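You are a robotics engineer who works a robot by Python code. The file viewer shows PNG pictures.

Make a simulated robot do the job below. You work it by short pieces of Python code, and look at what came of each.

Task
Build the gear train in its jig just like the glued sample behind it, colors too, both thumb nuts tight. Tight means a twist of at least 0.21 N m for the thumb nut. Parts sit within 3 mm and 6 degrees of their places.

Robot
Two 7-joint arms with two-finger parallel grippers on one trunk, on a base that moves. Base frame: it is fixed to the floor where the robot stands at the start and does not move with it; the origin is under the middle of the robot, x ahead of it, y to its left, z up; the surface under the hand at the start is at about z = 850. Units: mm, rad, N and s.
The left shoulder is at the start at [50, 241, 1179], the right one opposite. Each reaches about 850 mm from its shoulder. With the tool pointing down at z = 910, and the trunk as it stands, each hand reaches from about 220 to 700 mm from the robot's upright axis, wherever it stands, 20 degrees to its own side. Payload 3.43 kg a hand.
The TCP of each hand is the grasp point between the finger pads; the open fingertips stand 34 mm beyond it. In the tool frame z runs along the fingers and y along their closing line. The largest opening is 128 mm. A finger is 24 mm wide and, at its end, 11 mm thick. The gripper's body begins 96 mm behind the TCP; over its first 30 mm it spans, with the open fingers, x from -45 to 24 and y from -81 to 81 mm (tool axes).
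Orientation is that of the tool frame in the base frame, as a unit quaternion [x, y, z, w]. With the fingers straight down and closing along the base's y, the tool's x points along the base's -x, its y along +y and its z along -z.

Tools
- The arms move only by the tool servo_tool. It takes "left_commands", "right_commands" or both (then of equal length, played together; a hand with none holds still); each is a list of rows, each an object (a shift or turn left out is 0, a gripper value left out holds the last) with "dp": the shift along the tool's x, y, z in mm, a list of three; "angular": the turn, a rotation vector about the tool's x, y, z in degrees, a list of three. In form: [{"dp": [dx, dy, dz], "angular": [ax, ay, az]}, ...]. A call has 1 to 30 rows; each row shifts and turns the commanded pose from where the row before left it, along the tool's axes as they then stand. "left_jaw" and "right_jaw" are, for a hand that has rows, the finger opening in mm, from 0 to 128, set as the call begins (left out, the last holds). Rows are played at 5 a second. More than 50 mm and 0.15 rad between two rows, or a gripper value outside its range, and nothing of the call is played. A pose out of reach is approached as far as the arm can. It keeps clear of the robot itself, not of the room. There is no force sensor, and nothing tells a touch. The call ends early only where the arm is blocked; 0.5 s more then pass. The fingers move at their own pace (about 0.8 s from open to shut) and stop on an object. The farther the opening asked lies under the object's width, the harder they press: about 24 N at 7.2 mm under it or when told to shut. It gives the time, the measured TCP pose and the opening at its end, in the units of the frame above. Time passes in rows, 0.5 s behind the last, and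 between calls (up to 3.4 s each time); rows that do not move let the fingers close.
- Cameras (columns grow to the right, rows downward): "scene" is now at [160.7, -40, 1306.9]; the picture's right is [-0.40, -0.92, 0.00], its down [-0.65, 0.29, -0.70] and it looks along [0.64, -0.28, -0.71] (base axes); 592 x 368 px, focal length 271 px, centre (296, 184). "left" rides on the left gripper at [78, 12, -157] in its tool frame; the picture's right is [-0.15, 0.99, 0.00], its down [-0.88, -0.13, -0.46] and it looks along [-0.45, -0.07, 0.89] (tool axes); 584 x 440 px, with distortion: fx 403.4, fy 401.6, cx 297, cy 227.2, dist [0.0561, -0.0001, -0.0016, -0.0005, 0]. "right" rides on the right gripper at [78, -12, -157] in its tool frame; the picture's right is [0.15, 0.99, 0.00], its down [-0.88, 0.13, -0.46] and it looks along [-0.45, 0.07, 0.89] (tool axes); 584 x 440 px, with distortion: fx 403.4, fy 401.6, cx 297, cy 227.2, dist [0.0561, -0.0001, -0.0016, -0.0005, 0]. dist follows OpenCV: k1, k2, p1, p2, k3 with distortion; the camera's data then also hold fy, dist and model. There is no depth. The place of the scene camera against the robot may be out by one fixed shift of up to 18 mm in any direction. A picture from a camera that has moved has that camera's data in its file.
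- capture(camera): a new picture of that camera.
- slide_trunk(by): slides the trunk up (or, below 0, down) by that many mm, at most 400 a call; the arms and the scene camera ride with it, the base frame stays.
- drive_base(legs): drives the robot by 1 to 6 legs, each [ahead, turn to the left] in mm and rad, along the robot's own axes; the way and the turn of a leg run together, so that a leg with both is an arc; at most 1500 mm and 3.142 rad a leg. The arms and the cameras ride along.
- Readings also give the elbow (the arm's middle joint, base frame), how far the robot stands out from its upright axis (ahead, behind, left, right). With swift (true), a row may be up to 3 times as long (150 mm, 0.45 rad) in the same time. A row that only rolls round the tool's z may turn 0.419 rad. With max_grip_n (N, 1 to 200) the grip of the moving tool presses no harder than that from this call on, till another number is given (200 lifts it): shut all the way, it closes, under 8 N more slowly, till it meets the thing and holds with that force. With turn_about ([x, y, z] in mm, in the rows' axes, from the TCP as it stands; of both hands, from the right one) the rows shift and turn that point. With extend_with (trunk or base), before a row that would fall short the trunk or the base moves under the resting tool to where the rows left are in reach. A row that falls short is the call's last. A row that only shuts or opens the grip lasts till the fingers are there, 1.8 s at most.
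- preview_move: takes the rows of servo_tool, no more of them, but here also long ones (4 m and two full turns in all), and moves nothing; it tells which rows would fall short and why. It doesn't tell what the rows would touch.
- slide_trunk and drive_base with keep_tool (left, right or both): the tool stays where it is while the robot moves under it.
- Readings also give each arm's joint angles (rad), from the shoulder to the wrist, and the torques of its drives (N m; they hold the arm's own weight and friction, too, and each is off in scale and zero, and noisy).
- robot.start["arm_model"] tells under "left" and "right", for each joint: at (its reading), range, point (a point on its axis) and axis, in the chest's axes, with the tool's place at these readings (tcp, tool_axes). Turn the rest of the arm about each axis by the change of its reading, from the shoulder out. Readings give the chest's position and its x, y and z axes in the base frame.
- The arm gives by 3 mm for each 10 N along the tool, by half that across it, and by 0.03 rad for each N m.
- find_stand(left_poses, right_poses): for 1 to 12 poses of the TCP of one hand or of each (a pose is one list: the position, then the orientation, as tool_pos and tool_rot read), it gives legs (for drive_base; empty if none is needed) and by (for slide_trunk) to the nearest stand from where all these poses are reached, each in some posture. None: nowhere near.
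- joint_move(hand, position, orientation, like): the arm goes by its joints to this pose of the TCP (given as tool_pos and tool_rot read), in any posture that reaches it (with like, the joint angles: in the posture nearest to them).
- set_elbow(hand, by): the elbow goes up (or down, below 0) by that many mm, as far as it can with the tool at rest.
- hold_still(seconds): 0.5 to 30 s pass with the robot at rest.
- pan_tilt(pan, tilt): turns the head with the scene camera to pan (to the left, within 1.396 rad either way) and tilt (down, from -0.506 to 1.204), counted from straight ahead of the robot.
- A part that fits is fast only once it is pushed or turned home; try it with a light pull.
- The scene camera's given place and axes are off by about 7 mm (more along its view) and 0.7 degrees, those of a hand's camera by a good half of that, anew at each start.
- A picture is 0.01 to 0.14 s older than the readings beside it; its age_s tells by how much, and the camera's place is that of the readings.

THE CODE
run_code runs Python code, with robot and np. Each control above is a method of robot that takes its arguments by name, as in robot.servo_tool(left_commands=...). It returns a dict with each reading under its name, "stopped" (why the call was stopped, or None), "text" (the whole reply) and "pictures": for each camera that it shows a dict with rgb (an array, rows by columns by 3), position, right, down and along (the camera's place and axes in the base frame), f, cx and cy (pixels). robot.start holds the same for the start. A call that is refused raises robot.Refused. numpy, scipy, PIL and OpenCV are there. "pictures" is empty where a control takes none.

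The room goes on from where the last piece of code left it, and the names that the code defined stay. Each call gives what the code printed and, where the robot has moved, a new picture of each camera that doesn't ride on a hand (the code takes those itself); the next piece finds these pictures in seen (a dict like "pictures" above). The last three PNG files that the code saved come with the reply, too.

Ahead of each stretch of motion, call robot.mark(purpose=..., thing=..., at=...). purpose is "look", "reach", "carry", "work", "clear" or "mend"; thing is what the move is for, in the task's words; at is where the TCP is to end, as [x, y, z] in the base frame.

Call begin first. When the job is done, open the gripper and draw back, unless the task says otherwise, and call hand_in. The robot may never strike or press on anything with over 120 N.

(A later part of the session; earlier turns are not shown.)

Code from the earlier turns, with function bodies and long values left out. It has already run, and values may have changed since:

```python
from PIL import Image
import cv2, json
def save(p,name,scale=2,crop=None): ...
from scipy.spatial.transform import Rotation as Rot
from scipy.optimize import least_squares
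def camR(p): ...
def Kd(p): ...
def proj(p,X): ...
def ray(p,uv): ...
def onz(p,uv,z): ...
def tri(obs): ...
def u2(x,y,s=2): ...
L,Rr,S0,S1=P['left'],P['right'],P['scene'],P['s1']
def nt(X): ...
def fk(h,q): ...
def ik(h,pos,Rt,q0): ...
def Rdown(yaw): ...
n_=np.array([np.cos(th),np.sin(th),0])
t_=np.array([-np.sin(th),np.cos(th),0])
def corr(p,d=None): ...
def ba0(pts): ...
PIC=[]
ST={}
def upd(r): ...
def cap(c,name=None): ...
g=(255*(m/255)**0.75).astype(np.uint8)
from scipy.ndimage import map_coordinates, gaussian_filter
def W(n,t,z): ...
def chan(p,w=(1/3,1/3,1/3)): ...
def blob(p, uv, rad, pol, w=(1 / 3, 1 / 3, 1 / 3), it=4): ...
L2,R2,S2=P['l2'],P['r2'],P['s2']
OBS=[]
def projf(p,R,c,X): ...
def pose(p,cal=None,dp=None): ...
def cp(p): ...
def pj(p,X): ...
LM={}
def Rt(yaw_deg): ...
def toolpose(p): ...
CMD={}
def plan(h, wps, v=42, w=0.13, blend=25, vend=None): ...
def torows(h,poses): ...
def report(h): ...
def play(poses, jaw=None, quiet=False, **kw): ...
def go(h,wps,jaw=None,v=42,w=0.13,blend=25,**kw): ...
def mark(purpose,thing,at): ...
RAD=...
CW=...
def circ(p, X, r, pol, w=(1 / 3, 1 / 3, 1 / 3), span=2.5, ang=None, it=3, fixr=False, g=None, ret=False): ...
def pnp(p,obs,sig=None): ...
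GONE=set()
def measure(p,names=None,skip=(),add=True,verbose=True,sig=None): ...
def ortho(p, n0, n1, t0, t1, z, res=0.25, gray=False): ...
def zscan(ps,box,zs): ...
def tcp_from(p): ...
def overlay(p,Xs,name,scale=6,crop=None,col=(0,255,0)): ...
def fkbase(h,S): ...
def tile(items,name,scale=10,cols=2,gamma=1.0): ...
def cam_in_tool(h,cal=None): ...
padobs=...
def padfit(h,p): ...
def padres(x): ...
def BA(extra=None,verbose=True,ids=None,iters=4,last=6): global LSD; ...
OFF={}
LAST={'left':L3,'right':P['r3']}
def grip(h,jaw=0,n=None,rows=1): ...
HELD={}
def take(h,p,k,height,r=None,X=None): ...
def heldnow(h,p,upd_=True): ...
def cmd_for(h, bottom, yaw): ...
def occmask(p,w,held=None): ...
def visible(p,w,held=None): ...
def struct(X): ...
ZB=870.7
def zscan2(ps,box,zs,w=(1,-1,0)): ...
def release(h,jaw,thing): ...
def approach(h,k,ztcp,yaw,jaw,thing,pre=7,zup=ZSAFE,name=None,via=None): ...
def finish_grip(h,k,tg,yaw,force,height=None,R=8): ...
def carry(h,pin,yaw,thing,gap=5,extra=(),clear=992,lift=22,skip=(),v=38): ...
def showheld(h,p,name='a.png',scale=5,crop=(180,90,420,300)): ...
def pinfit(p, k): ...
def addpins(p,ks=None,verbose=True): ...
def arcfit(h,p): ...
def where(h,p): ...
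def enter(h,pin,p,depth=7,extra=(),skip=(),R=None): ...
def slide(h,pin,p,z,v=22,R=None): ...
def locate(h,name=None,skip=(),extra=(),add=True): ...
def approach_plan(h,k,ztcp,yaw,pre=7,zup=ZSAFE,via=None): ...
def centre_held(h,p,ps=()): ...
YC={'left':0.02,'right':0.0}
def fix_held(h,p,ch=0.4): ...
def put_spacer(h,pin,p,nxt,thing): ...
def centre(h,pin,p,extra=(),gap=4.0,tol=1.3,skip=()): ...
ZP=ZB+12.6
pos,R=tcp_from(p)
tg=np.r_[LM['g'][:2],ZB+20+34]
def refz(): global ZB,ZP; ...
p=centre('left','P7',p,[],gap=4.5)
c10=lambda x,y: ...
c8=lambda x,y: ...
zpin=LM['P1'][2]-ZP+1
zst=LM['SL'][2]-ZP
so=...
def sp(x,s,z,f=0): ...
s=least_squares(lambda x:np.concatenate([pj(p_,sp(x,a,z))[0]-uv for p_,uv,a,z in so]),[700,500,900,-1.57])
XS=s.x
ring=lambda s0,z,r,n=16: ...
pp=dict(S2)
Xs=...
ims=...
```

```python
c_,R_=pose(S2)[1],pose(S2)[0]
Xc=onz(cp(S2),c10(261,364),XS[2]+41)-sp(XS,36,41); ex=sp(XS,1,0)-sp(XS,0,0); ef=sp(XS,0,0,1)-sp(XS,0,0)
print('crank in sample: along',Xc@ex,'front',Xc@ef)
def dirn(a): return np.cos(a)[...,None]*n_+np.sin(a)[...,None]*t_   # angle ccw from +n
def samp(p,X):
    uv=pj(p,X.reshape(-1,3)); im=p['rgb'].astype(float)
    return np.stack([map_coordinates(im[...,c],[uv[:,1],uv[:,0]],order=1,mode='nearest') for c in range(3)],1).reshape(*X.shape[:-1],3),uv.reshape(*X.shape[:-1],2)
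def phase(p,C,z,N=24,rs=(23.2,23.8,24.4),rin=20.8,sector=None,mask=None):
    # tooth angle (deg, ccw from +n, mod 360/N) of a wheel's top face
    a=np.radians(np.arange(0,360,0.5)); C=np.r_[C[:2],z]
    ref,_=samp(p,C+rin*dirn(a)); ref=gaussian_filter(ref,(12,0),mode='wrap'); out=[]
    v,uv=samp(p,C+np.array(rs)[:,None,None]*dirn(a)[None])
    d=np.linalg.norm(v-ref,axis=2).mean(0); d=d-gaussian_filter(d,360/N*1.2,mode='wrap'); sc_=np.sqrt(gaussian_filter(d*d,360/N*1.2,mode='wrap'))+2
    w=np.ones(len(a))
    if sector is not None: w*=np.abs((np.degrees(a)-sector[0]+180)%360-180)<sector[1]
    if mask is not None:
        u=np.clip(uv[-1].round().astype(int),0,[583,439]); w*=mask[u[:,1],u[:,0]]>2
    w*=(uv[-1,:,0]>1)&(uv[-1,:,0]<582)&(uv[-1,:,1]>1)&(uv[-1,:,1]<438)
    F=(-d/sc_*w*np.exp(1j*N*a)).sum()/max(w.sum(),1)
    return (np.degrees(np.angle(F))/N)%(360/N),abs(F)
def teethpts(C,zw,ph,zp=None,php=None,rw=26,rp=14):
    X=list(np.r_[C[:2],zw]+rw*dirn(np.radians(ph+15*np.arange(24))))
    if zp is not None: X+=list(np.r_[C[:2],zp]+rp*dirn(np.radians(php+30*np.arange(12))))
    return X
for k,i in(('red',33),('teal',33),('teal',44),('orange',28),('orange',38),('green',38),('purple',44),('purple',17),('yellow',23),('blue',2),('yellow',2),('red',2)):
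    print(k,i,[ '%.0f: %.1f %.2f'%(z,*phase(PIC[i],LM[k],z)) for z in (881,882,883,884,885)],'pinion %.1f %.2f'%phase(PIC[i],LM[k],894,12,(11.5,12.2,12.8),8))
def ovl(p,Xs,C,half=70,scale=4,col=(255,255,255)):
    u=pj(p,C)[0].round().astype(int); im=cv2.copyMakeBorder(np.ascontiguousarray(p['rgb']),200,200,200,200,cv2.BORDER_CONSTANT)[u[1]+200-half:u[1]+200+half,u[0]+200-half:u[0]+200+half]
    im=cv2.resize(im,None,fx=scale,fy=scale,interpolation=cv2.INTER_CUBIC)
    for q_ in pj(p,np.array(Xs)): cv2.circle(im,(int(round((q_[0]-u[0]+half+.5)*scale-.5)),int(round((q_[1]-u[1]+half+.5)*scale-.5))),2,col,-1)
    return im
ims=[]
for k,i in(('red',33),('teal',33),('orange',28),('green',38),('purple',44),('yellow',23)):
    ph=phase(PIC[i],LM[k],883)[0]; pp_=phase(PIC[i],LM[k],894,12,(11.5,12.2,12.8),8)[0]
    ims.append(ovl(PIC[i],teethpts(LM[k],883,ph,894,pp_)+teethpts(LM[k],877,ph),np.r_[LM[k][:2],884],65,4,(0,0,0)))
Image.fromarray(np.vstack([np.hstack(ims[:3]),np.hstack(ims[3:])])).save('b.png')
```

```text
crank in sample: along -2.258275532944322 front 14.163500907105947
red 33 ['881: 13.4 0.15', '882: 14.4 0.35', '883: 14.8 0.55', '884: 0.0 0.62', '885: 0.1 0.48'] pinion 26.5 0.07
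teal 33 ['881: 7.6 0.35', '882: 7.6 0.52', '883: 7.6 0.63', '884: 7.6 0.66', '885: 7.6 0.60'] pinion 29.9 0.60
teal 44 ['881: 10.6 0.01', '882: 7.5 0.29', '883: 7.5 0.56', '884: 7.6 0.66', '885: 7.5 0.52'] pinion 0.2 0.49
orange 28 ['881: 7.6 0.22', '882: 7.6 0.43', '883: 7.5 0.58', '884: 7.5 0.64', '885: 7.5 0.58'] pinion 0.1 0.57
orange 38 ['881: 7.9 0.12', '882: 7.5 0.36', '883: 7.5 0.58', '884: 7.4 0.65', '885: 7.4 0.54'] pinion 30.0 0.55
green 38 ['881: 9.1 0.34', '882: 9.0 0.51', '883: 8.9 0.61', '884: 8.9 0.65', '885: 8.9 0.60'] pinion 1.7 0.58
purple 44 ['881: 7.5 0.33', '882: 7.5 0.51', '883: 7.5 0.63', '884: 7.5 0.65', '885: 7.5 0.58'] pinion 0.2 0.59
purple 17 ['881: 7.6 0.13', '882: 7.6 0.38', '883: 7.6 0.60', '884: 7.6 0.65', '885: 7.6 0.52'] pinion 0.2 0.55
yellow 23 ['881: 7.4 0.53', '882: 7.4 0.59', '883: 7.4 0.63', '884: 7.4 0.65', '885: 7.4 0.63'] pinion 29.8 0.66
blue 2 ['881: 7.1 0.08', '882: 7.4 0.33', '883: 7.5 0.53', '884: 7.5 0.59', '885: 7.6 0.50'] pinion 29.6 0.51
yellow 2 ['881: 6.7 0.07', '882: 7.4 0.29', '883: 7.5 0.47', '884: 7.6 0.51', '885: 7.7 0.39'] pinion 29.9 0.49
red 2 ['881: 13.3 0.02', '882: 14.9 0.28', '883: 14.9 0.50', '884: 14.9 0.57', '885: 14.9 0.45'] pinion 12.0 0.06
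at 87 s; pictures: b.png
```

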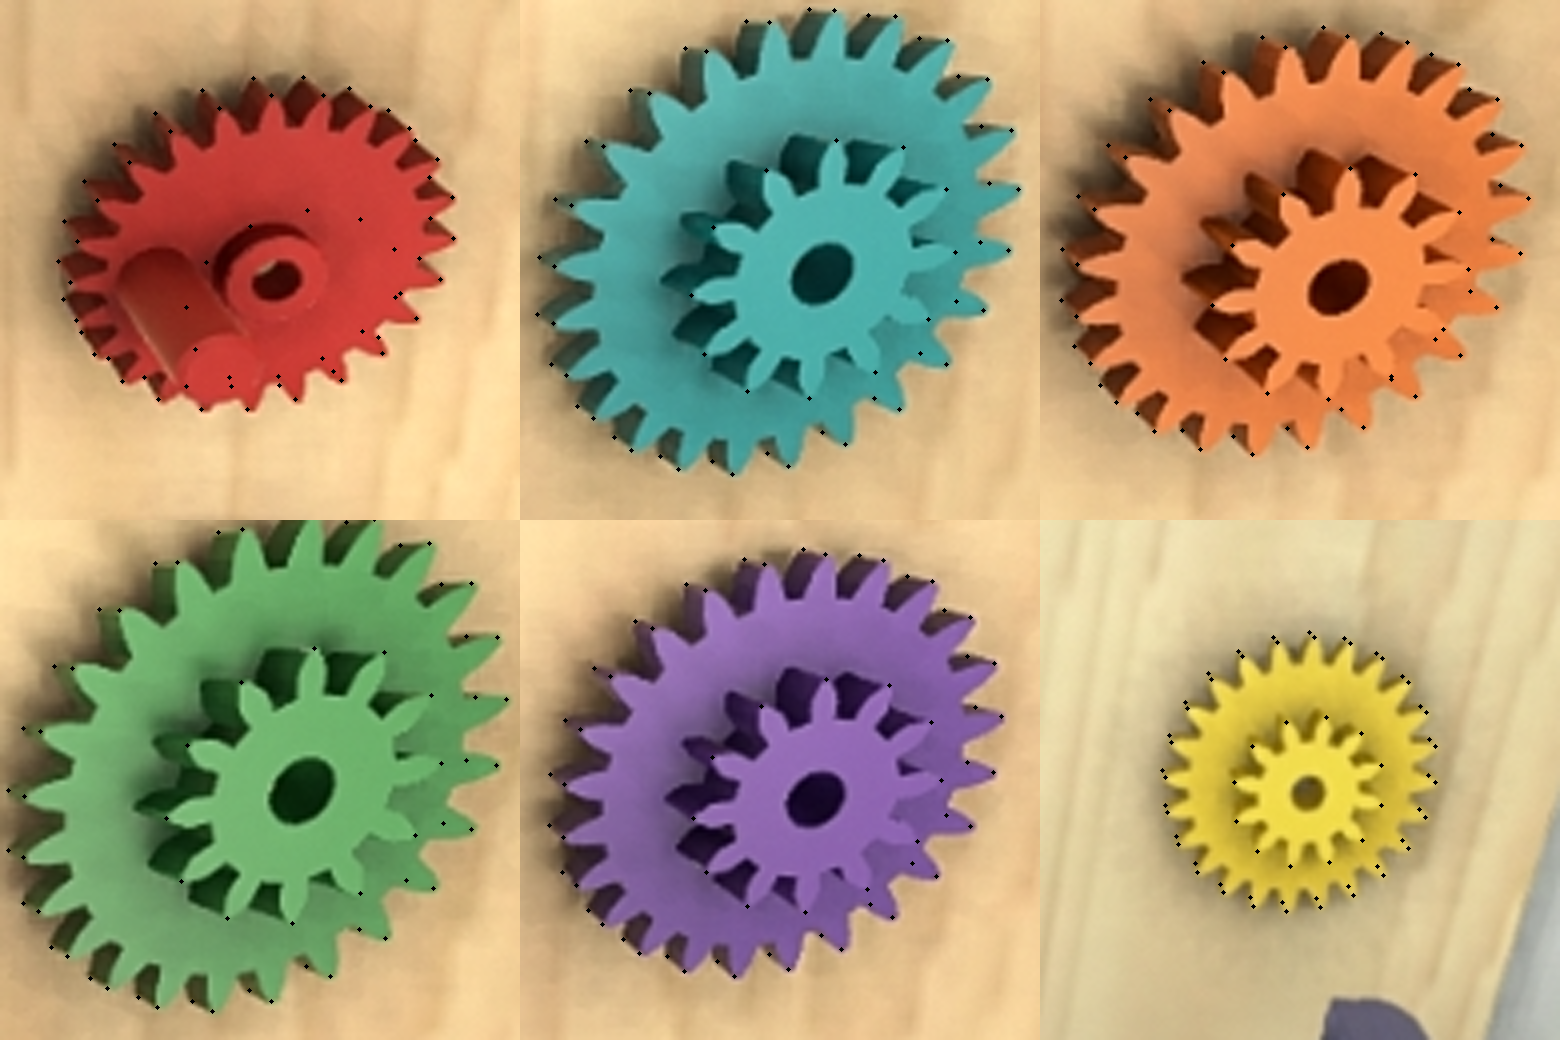

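```python
for k in ('green','orange','purple','teal','blue','yellow','red'): RAD[k]=3.28
for k in 'abcdefg': RAD[k]=3.3
for i in (33,34,2):
    X,r_,rms,pk,fr=circ(PIC[i],LM['red'],3.3,-1,CW['red']); print(i,nt(X),r_,rms,pk,fr)
    if fr>0.7: OBS.append([i,'red',pj(PIC[i],X)[0],0.25])
BA(struct,verbose=False); refz(); print(nt(LM['red']),ZB)
ZG=LM['teal'][2]-16  # underside of a gear on its stand
def locate(h,name=None,skip=(),extra=(),add=True):
    p=cap(h,name); last=LAST.get(h)
    if last is not None and 'd' in last: p['d']=0.5*last['d']
    p['w']=ST[h+'_width']; p['held']=dict(HELD[h]) if h in HELD else None
    vis=set(visible(p,p['w'],HELD.get(h))); names=sorted(k for k in vis if k[0] not in 'PS'); sig=np.r_[[1.0]*3,[.002]*3]
    obs=measure(p,names=names,skip=tuple(skip),add=add,sig=sig) if names else []; LAST[h]=p
    pk=sorted(k for k in vis|set(extra) if k[0] in 'PS' and k not in skip)
    if pk:
        po=addpins(p,pk,verbose=False); obs=obs+[tuple(o[1:]) for o in po]
        if po: res=pnp(p,obs,sig); print('   pins',[(o[1],np.round(e,1).tolist()) for o,e in zip(po,res[-len(po):])])
    pos,R=tcp_from(p); p['cmd']=(CMD[h][0].copy(),CMD[h][1].copy())
    OFF[h]=(pos-CMD[h][0],R@CMD[h][1].T)
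    print('  true tcp',nt(pos),'true-cmd',nt(OFF[h][0]),1000*nt(Rot.from_matrix(OFF[h][1]).as_rotvec()),'n obs',len(obs))
    return p
release('left',28,'spacer on pin 7')
c0=CMD['left'][0]; w1=c0.copy(); w1[2]=1040
pl=plan('left',[(w1,Rt(-90)),(W(665,262,1010),Rt(-90))],v=42,blend=20)
OFF['right']=(W(-1.5,0,0),np.eye(3))
tgR=np.r_[LM['red'][:2],ZG-3+34]; c=tgR-OFF['right'][0]+[0,0,9]
pr=[tuple(CMD['right'])]*5+plan('right',[(c+W(-3,-12,60),Rt(-82.5)),(c+[0,0,25],Rt(-82.5)),(c,Rt(-82.5))],v=36,blend=20)
print(len(pl),len(pr),robot.preview_move(left_commands=torows('left',pl+[pl[-1]]*(len(pr)-len(pl))),right_commands=torows('right',pr+[pr[-1]]*(len(pl)-len(pr))))['text'])
mark('reach','red gear',tgR)
play({'left':pl,'right':pr},{'left':66,'right':66})
pR=locate('right'); print(nt(tgR)); save(pR,'right.png',2)
pL=locate('left'); save(pL,'left.png',2)
```

```text
33 [686.11 -34.82 889.04] 3.252297320015817 0.4188782910646055 69.4398780196423 0.875
34 [686.14 -34.99 889.04] 3.2850872803880278 0.26189535040414813 72.03866827092247 0.9166666666666666
2 [686.89 -36.21 889.04] 1.838778351940379 0.16785706548968848 52.949527805045165 1.0
[686.75 -35.66 888.14] 871.0261280811029
left t 87.7 tcp [457.12 -92.05 935.1 ] -cmd [ 0.83  1.99 -1.18] rot err mrad [ 1.18  1.62 -1.25] w 28.5 elbow [ 461.81  205.78 1190.6 ] q [1.613, -0.136, -1.632, 1.513, 1.618, -1.51, 0.079] tq [10.07, 2.06, 7.97, 0.22, -0.04, -0.03, -0.01] chest z 1177.5 out [598.0, 280.0, 298.0, 487.0]
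14 14 every row is in reach
left t 90.9 tcp [ 664.34  260.44 1010.7 ] -cmd [-0.66 -1.56  0.7 ] rot err mrad [-2.06  3.97 -1.25] w 66.3 elbow [ 419.47  435.12 1206.4 ] q [1.665, 0.62, -1.511, 1.288, 1.614, -1.705, -0.897] tq [12.48, 1.22, 7.29, 0.29, -0.12, 0.06, 0.02] chest z 1179.4 out [651.0, 280.0, 469.0, 329.0]
right t 90.9 tcp [690.48 -36.2  916.3 ] -cmd [ 2.23 -0.54 -1.75] rot err mrad [-6.14  1.51  1.94] w 65.7 elbow [ 462.58 -231.17 1185.4 ] q [1.606, 0.126, -1.752, 0.929, -1.438, 1.454, -0.916] tq [16.08, 0.37, 4.91, -0.67, -0.11, -0.08, -0.01] chest z 1179.4 out [651.0, 280.0, 469.0, 329.0]
pic 50 d [-2.   -1.66  0.41] [-0.2   0.25  0.01] red(r3.28 -0.0,0.0)
  true tcp [689.55 -37.66 919.4 ] true-cmd [ 1.3  -2.    1.35] [-5.23  0.18  1.61] n obs 1
[686.75 -35.66 909.05]
pic 51 d [ 0.39 -0.44  0.12] [-0.08 -0.19  0.06] green(r3.31 0.0,-0.0) orange(r3.22 -0.1,0.1) purple(r3.22 0.0,-0.0)
  true tcp [ 663.07  260.93 1011.02] true-cmd [-1.93 -1.07  1.02] [ 0.51  4.11 -2.11] n obs 3
at 91 s; pictures: scene, right.png, left.png
```

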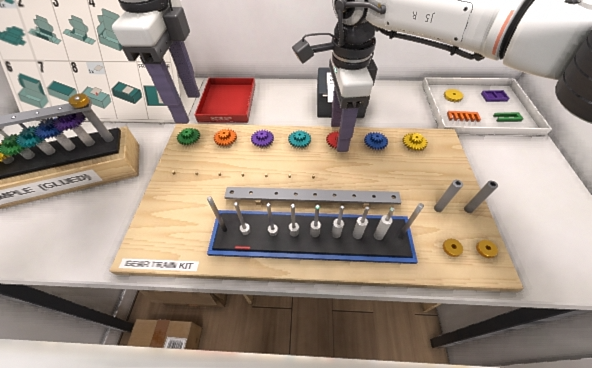

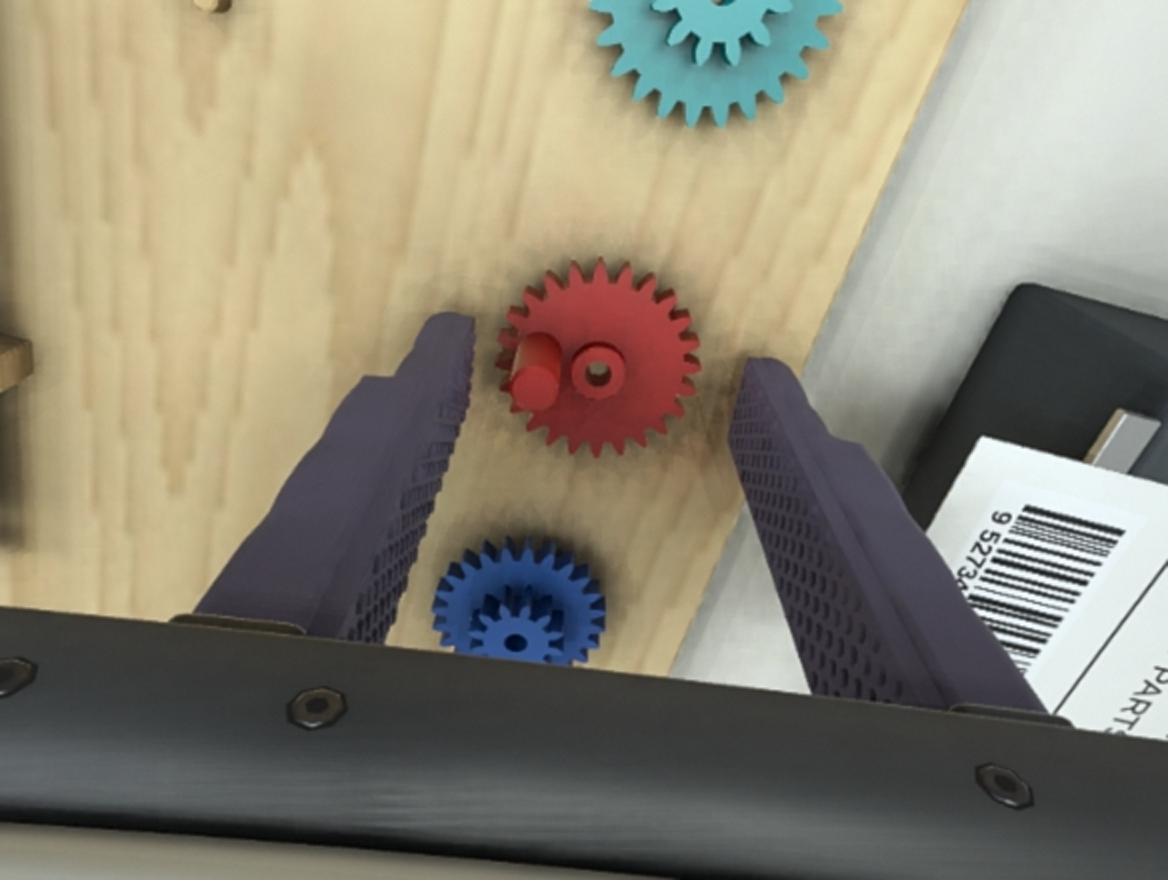

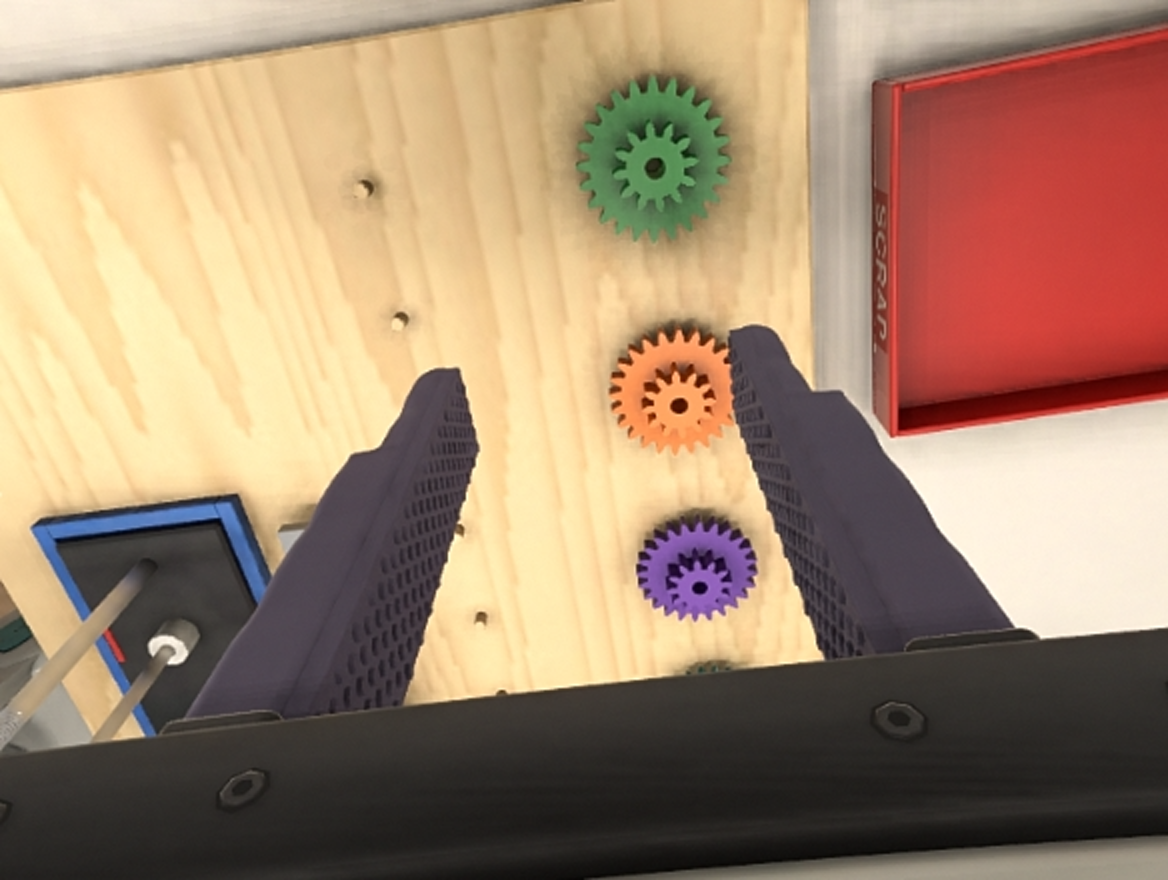

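```python
OBS[:]=[o for o in OBS if not(o[1]=='red' and o[0] in (2,7))]
X,r_,rms,pk,fr=circ(pR,LM['blue'],3.3,-1,CW['blue'],span=3.5); print(nt(X-LM['blue']),r_,rms,pk,fr)
OBS.append([pR['id'],'blue',pj(pR,X)[0],0.2])
padobs['left']=padobs['left'][:7]+[(66.3,-1,1,u2(458,368)),(66.3,-1,-1,u2(479,448)),(66.3,1,1,u2(729,331))]
BA(struct,last=3); refz(); print(nt(LM['red']),ZB); ZG=LM['teal'][2]-16
pos,R=tcp_from(pR); OFF['right']=(pos-CMD['right'][0],R@CMD['right'][1].T); print(nt(pos),nt(OFF['right'][0]))
print([ '%.1f: %.1f %.2f'%(z,*phase(pR,LM['red'],z)) for z in (882,883,884,885,886)])
tgR=np.r_[LM['red'][:2],ZG-3+34]
def finish_grip(h,k,tg,yaw,force,height=None,R=8,extra_names=()):
    c=tg-OFF[h][0]; go(h,[(c,Rt(yaw))],v=12)
    grip(h,0,force); 
    p=locate(h); GONE.add(k)
    X,r_,rms,pk,fr=circ(p,LM[k],RAD[k],-1,CW.get(k,(1/3,1/3,1/3))); print('  hole r %.2f rms %.2f pk %.0f fr %.2f'%(r_,rms,pk,fr))
    OBS[:]=[o for o in OBS if not(o[0]==p['id'] and o[1]==k)]
    take(h,p,k,LM[k][2]-ZB if height is None else height,X=X if fr>0.7 else LM[k]); HELD[h]['R']=R; HELD[h]['pic']=p
    return p
p=finish_grip('right','red',tgR,-82.5,15,height=LM['red'][2]-ZG,R=26)
def showgear(h,p,name='a.png',more=()):
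    top,bot=where(h,p); H_=HELD[h]; D=occmask(p,p['w'])
    ph,q_=phase(p,top,bot[2]+6,mask=D); print('  held wheel phase %.1f q %.2f'%(ph,q_))
    Xs=teethpts(top,bot[2]+6,ph)+list(top+3.3*dirn(np.linspace(0,6.28,12)))+list(more)+[LM[k] for k in LM if k[0] in 'PS']
    overlay(p,Xs,name,4,(130,20,470,320)); return ph
showgear('right',p)
```

```text
[ 0.77 -0.8   0.  ] 3.2273153787868245 0.06690193850743546 48.01820066059146 1.0
scene [ -3.33   2.54 -22.13] [-0.71  0.52 -0.63] sd [1.26 1.46 0.99] [0.15 0.13 0.12]
left [-0.78 -0.53 -1.63] [0.02 0.16 0.2 ] sd [0.23 0.2  0.38] [0.04 0.06 0.05]
right [-2.54  1.2   2.52] [ 0.24 -0.01  0.12] sd [0.42 0.4  0.4 ] [0.11 0.1  0.08]
pic 49 left 3 rms 0.03 [-0.03 -0.75  0.65] [-0.73 -0.29  0.72] []
pic 50 right 2 rms 0.03 [-2.23 -1.29 -0.1 ] [ 0.12  0.38 -0.46] []
pic 51 left 3 rms 0.03 [ 0.3  -0.29  0.11] [-0.06 -0.23  0.13] []
[686.33 -34.74 889.1 ] 871.0555846217152
[689.32 -37.29 918.88] [ 1.07 -1.63  0.83]
['882.0: 14.5 0.45', '883.0: 14.7 0.50', '884.0: 14.9 0.52', '885.0: 0.2 0.50', '886.0: 0.4 0.46']
right t 91.8 tcp [685.31 -33.89 907.4 ] -cmd [ 0.05 -0.78 -0.84] rot err mrad [-4.45  0.44  1.94] w 65.7 elbow [ 464.33 -233.97 1180.8 ] q [1.592, 0.129, -1.759, 0.951, -1.449, 1.435, -0.895] tq [15.71, -0.23, 5.24, -1.2, 0.04, 0.14, -0.05] chest z 1179.4 out [647.0, 280.0, 469.0, 331.0]
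right t 93.1 tcp [685.85 -33.29 907.1 ] -cmd [ 0.6  -0.18 -1.14] rot err mrad [-1.51 -6.14  1.94] w 50.9 elbow [ 464.33 -233.97 1180.8 ] q [1.593, 0.133, -1.759, 0.958, -1.45, 1.431, -0.892] tq [15.43, 0.45, 5.17, -0.18, 0.42, 0.48, 0.03] chest z 1179.4 out [647.0, 280.0, 469.0, 332.0]
pic 52 d [-0.33 -0.87  0.32] [-0.07  0.02 -0.01] red(r3.27 -0.0,0.0)
  true tcp [686.5  -34.61 908.14] true-cmd [ 1.24 -1.5  -0.1 ] [-2.66 -5.49  1.33] n obs 1
  hole r 3.27 rms 0.14 pk 30 fr 1.00
  held red [-0.03 -0.28 19.04] moved [0.   0.01 0.  ]
  held wheel phase 14.8 q 0.53
at 93 s; pictures: scene, a.png
```

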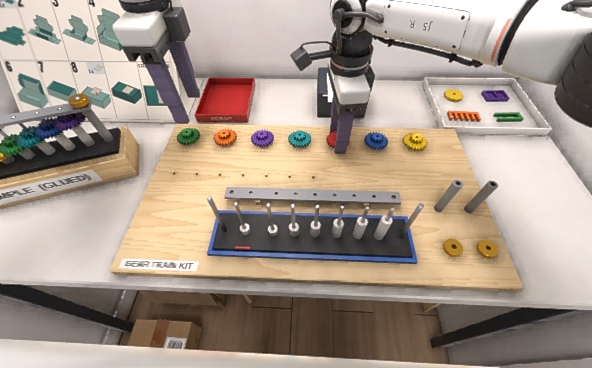

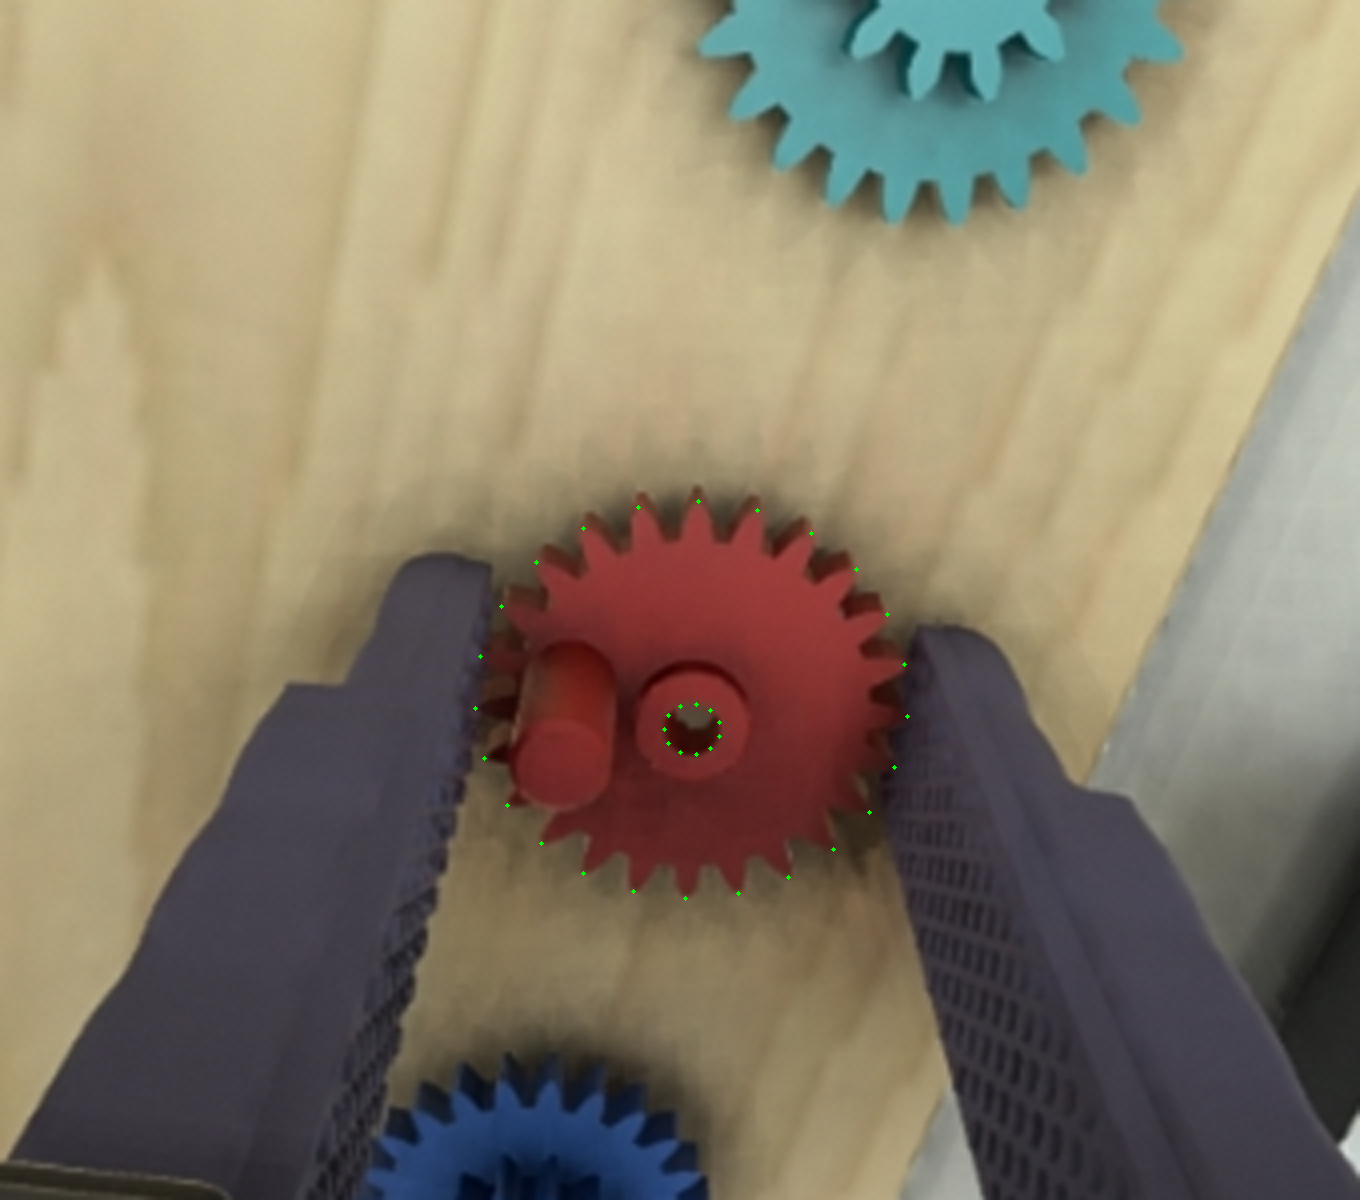

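```python
OFF['right']=(W(0.5,-1.5,0.3),OFF['right'][1])
p,bot=carry('right','P1',-82.5,'red gear to pin 1',gap=8,clear=996)
showgear('right',p); save(p,'right.png',2)
```

```text
right t 96.0 tcp [ 454.4   133.45 1006.  ] -cmd [-1.95 -2.81 -1.59] rot err mrad [-3.2  -5.08  1.94] w 50.9 elbow [ 449.19 -165.7  1262.4 ] q [1.847, -0.091, -1.634, 1.557, -1.295, 1.492, -0.077] tq [11.84, 1.48, 6.58, -1.71, 0.03, 0.06, 0.09] chest z 1177.9 out [622.0, 280.0, 469.0, 296.0]
pic 53 d [ 0.52 -0.41 -0.45] [0.53 0.58 1.31] H0(r4.36 0.0,0.0) H1(r3.49 0.0,0.1) H4(r3.41 -0.0,-0.0) teal(r3.12 0.1,-0.1)
   pins [('P3', [-0.0, -0.0]), ('SL', [-0.6, -0.5])]
  true tcp [ 454.13  132.92 1006.39] true-cmd [-2.22 -3.34 -1.21] [-4.21 -3.36  1.28] n obs 6
  held shift in tool [ 0.03 -0.02 -0.  ] r 3.24 rms 0.33 pk 31 fr 0.88
  bottom-pin [-2.62 -1.97  6.49]
  held wheel phase 14.7 q 0.55
at 96 s; pictures: scene, a.png, right.png
```

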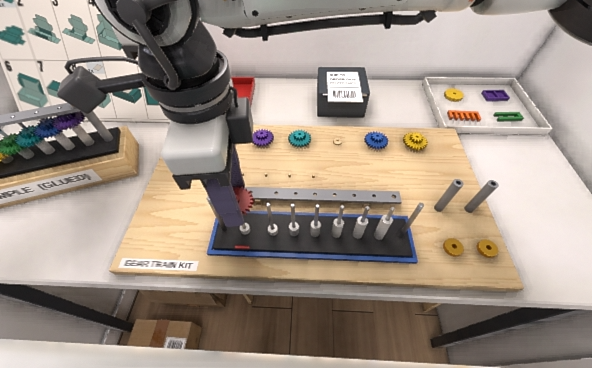

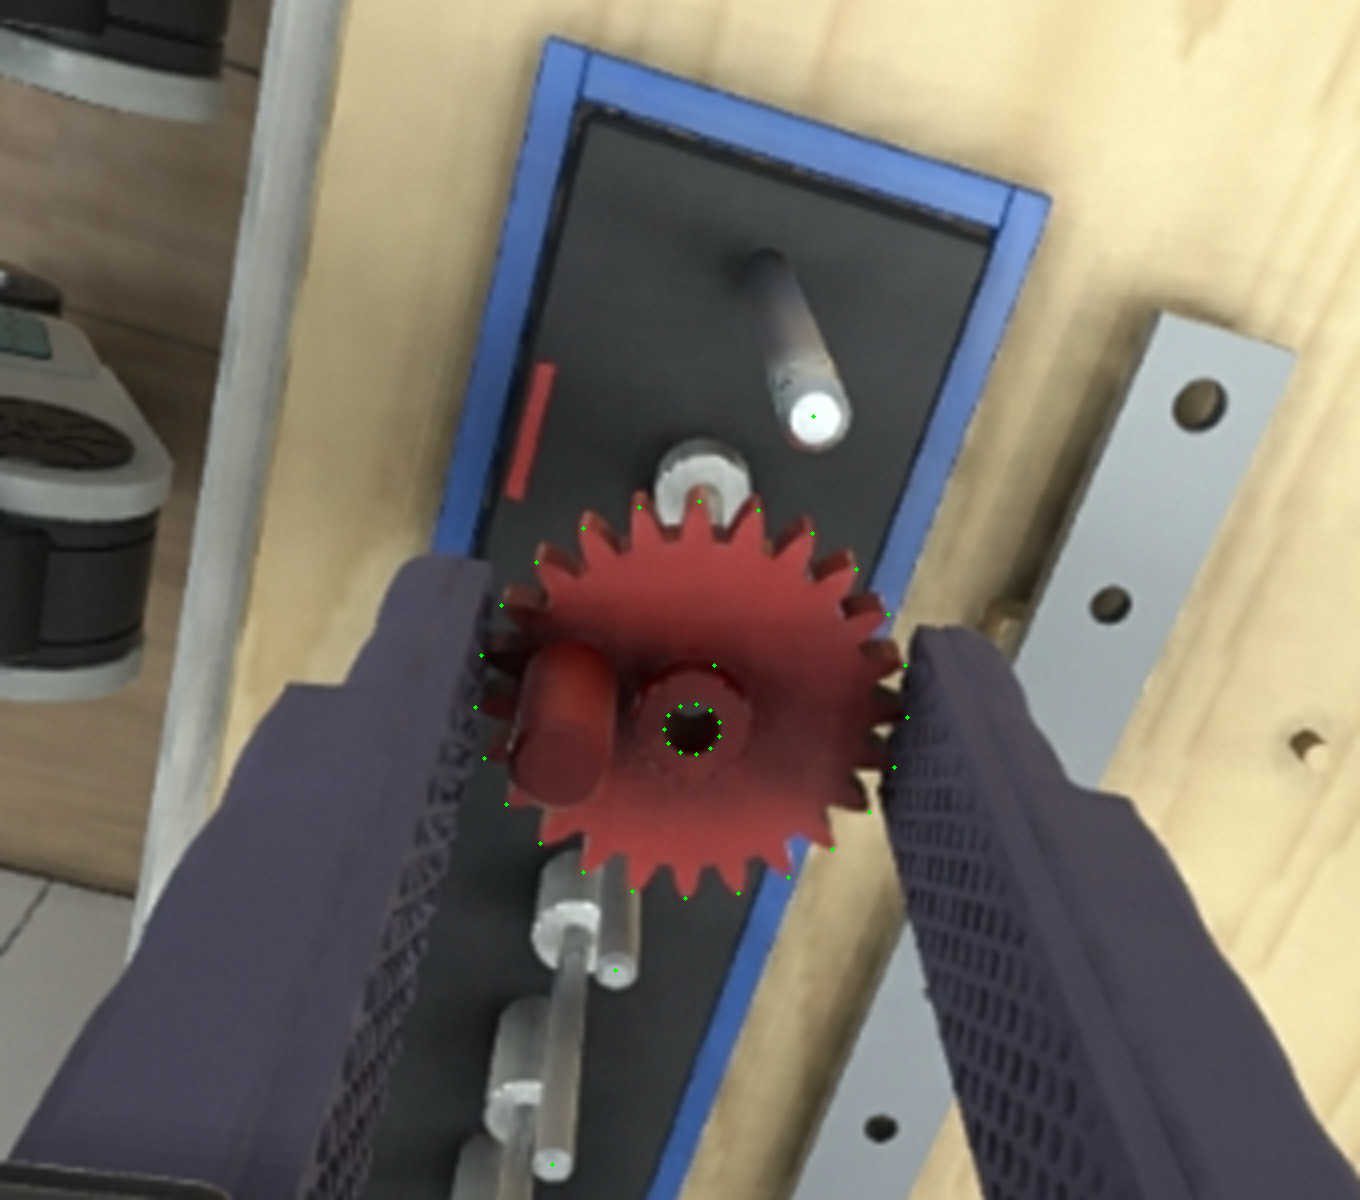

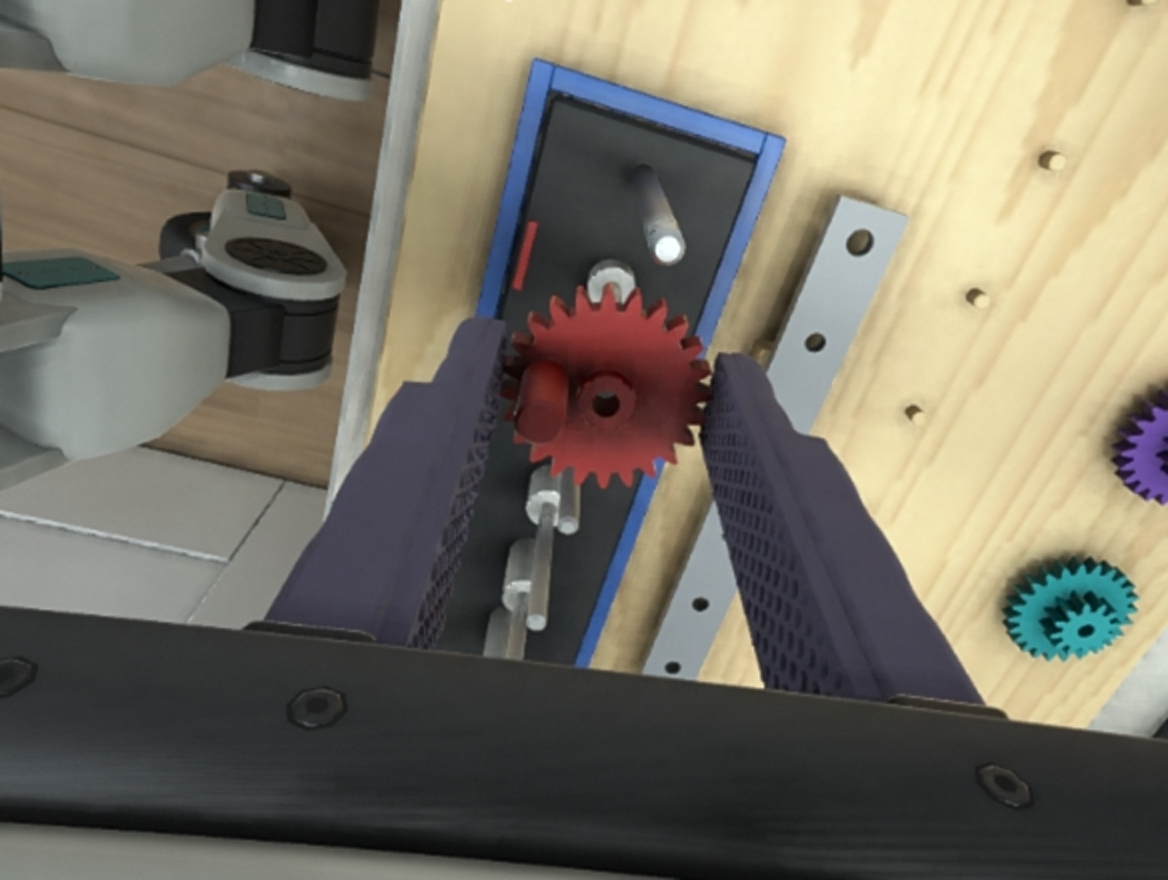

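```python
def holeshift(h,p):
    H_=HELD[h]; k=H_['k']; pos,R=tcp_from(p); X0=pos+R@H_['top']
    X,r_,rms,pk,fr=circ(p,X0,RAD[k],-1,CW.get(k,(1/3,1/3,1/3))); s=R.T@(X-X0); print('  hole shift',s,'r %.2f fr %.2f'%(r_,fr)); return s,fr
mark('carry','red gear onto pin 1',np.r_[LM['P1'][:2],ZB+24+30])
p=centre('right','P1',p,['P2','P3'],gap=4.5)
q=enter('right','P1',p,depth=7,extra=['P2','P3']); holeshift('right',q); showgear('right',q)
```

```text
right t 96.5 tcp [ 458.94  135.03 1004.4 ] -cmd [ 0.36 -2.9  -1.2 ] rot err mrad [-3.2  -5.08  1.94] w 50.9 elbow [ 451.07 -163.41 1261.  ] q [1.843, -0.098, -1.637, 1.539, -1.299, 1.494, -0.087] tq [11.57, 2.05, 6.3, -1.4, -0.15, -0.09, 0.05] chest z 1177.9 out [622.0, 280.0, 469.0, 296.0]
pic 54 d [-1.4  -0.68  0.32] [-0.15 -0.02 -0.15] H0(r4.33 0.0,0.0) H1(r3.48 -0.0,0.0) H4(r3.39 -0.1,-0.0) teal(r3.06 0.1,-0.0)
   pins [('SL', [-0.6, -0.5])]
  true tcp [ 457.29  134.94 1005.04] true-cmd [-1.28 -2.99 -0.56] [-4.87 -3.68  0.92] n obs 5
  bottom-pin [0.56 0.04 5.15]
right t 97.9 tcp [457.49 136.56 992.5 ] -cmd [-0.52 -1.34 -0.95] rot err mrad [-6.59 -2.94  1.94] w 50.9 elbow [ 450.49 -161.6  1251.5 ] q [1.826, -0.105, -1.655, 1.545, -1.316, 1.477, -0.082] tq [10.98, 0.82, 6.54, -2.01, -0.08, -0.77, -0.02] chest z 1177.9 out [622.0, 280.0, 468.0, 297.0]
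pic 55 d [-0.38 -0.51  0.17] [ 0.21 -0.23 -0.01] H0(r4.33 0.0,0.0) H1(r3.49 -0.0,0.1) H4(r3.39 -0.1,-0.1) teal(r3.08 0.1,-0.0)
   pins [('P2', [-0.1, 0.0]), ('SL', [-0.5, -0.5])]
  true tcp [456.78 135.46 993.7 ] true-cmd [-1.23 -2.43  0.24] [-6.94 -4.76  1.39] n obs 6
  bottom-pin [ 0.08  0.5  -6.2 ]
  hole shift [ 0.12 -0.04 -0.  ] r 3.29 fr 1.00
  held wheel phase 14.7 q 0.52
at 98 s; pictures: scene, a.png
```

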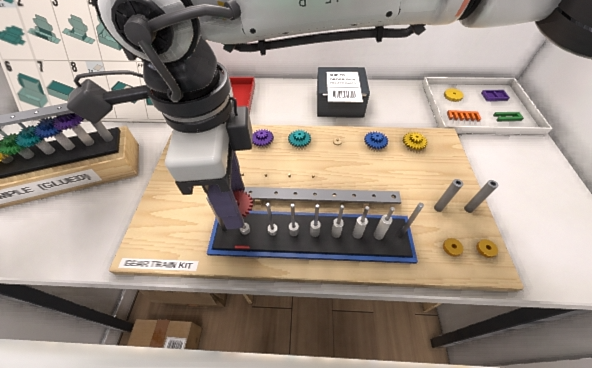

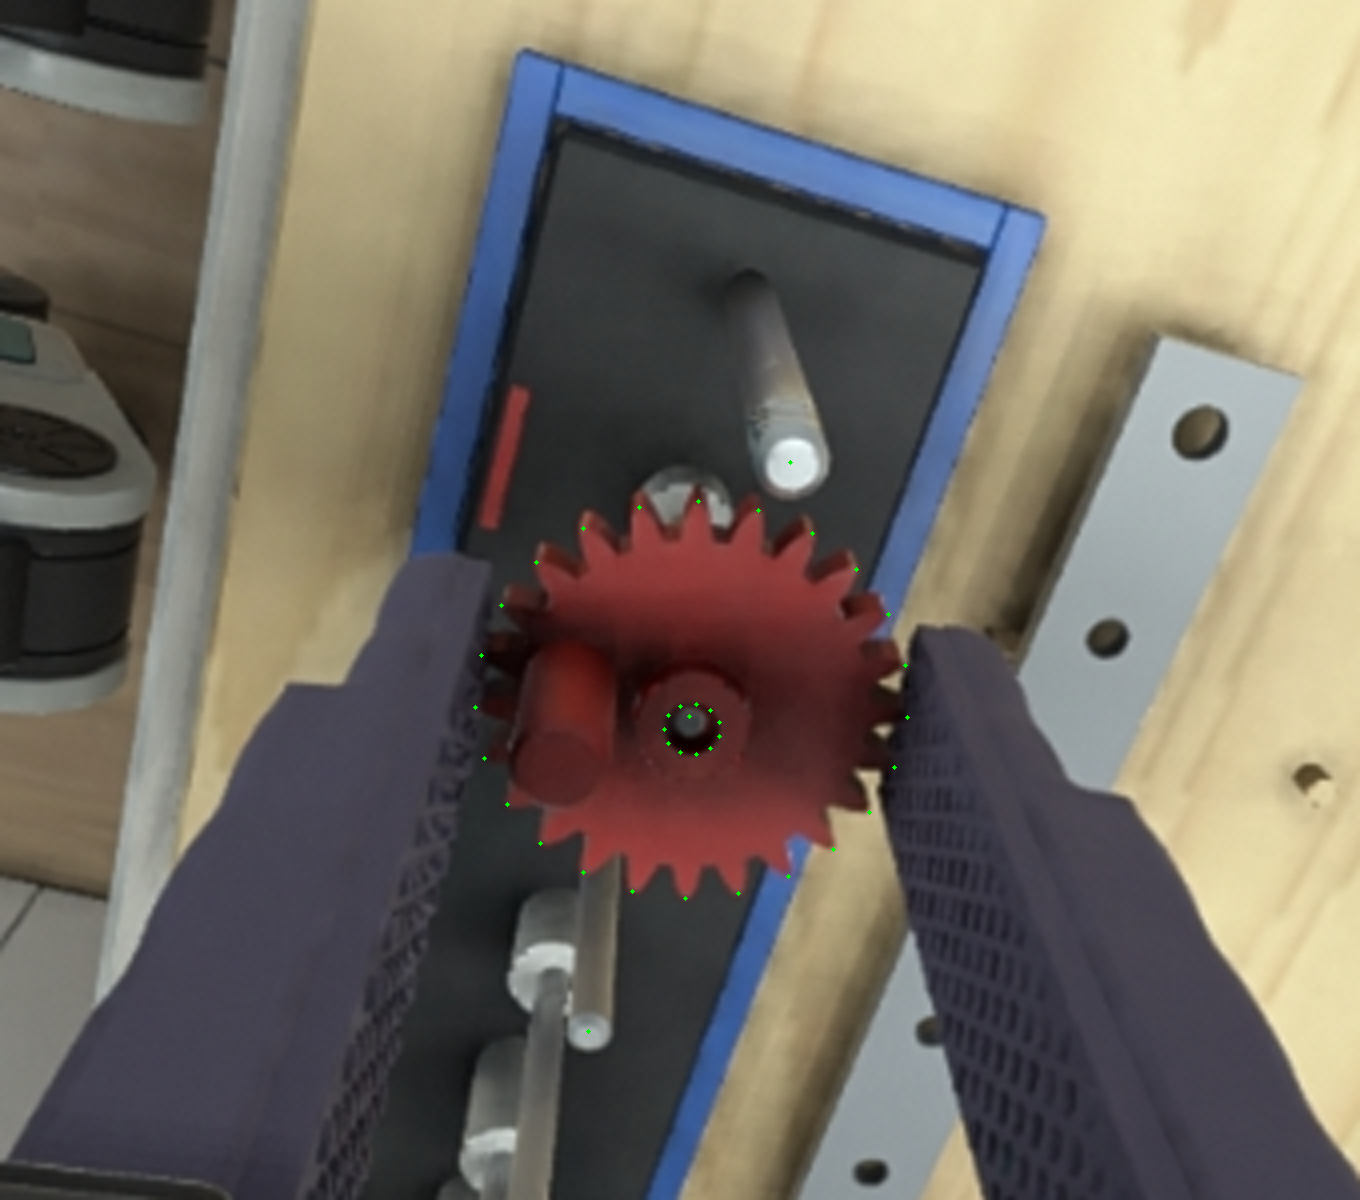

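```python
SP={'P1':12,'P2':12,'P3':21,'P4':30,'P5':39,'P6':48,'P7':57}
ZPL=ZB+12
def slide(h,pin,p,z,v=22,R=None,gain=1.0):
    top,bot=where(h,p); tg=np.r_[LM[pin][:2],z]; d=tg-bot; d[:2]*=gain
    go(h,[(CMD[h][0]+d,CMD[h][1] if R is None else R)],v=v)
    q=locate(h,skip=[k for k in LM if k[0] in 'PS']); top,bot=where(h,q); print('  bottom-target',nt(bot-tg)); return q
q=slide('right','P1',q,ZPL+12+0.5,v=20,gain=1.3); showgear('right',q)
```

```text
right t 99.3 tcp [455.44 137.05 925.8 ] -cmd [-2.47 -0.2   0.42] rot err mrad [-7.65 -4.63 -0.88] w 50.9 elbow [ 457.79 -157.23 1219.6 ] q [1.721, -0.12, -1.763, 1.56, -1.422, 1.37, -0.054] tq [9.97, -0.01, 6.61, -0.5, 0.5, -0.79, -0.02] chest z 1178.0 out [622.0, 280.0, 469.0, 298.0]
pic 56 d [-0.68 -1.06  0.3 ] [-0.22  0.   -0.28] H0(r4.36 0.0,-0.0) H1(r3.54 -0.0,0.0)
  true tcp [456.63 135.3  926.68] true-cmd [-1.28 -1.94  1.31] [-7.74 -4.66 -0.77] n obs 2
  bottom-target [-0.07  0.31  1.06]
  held wheel phase 14.6 q 0.45
at 99 s; pictures: scene, a.png
```

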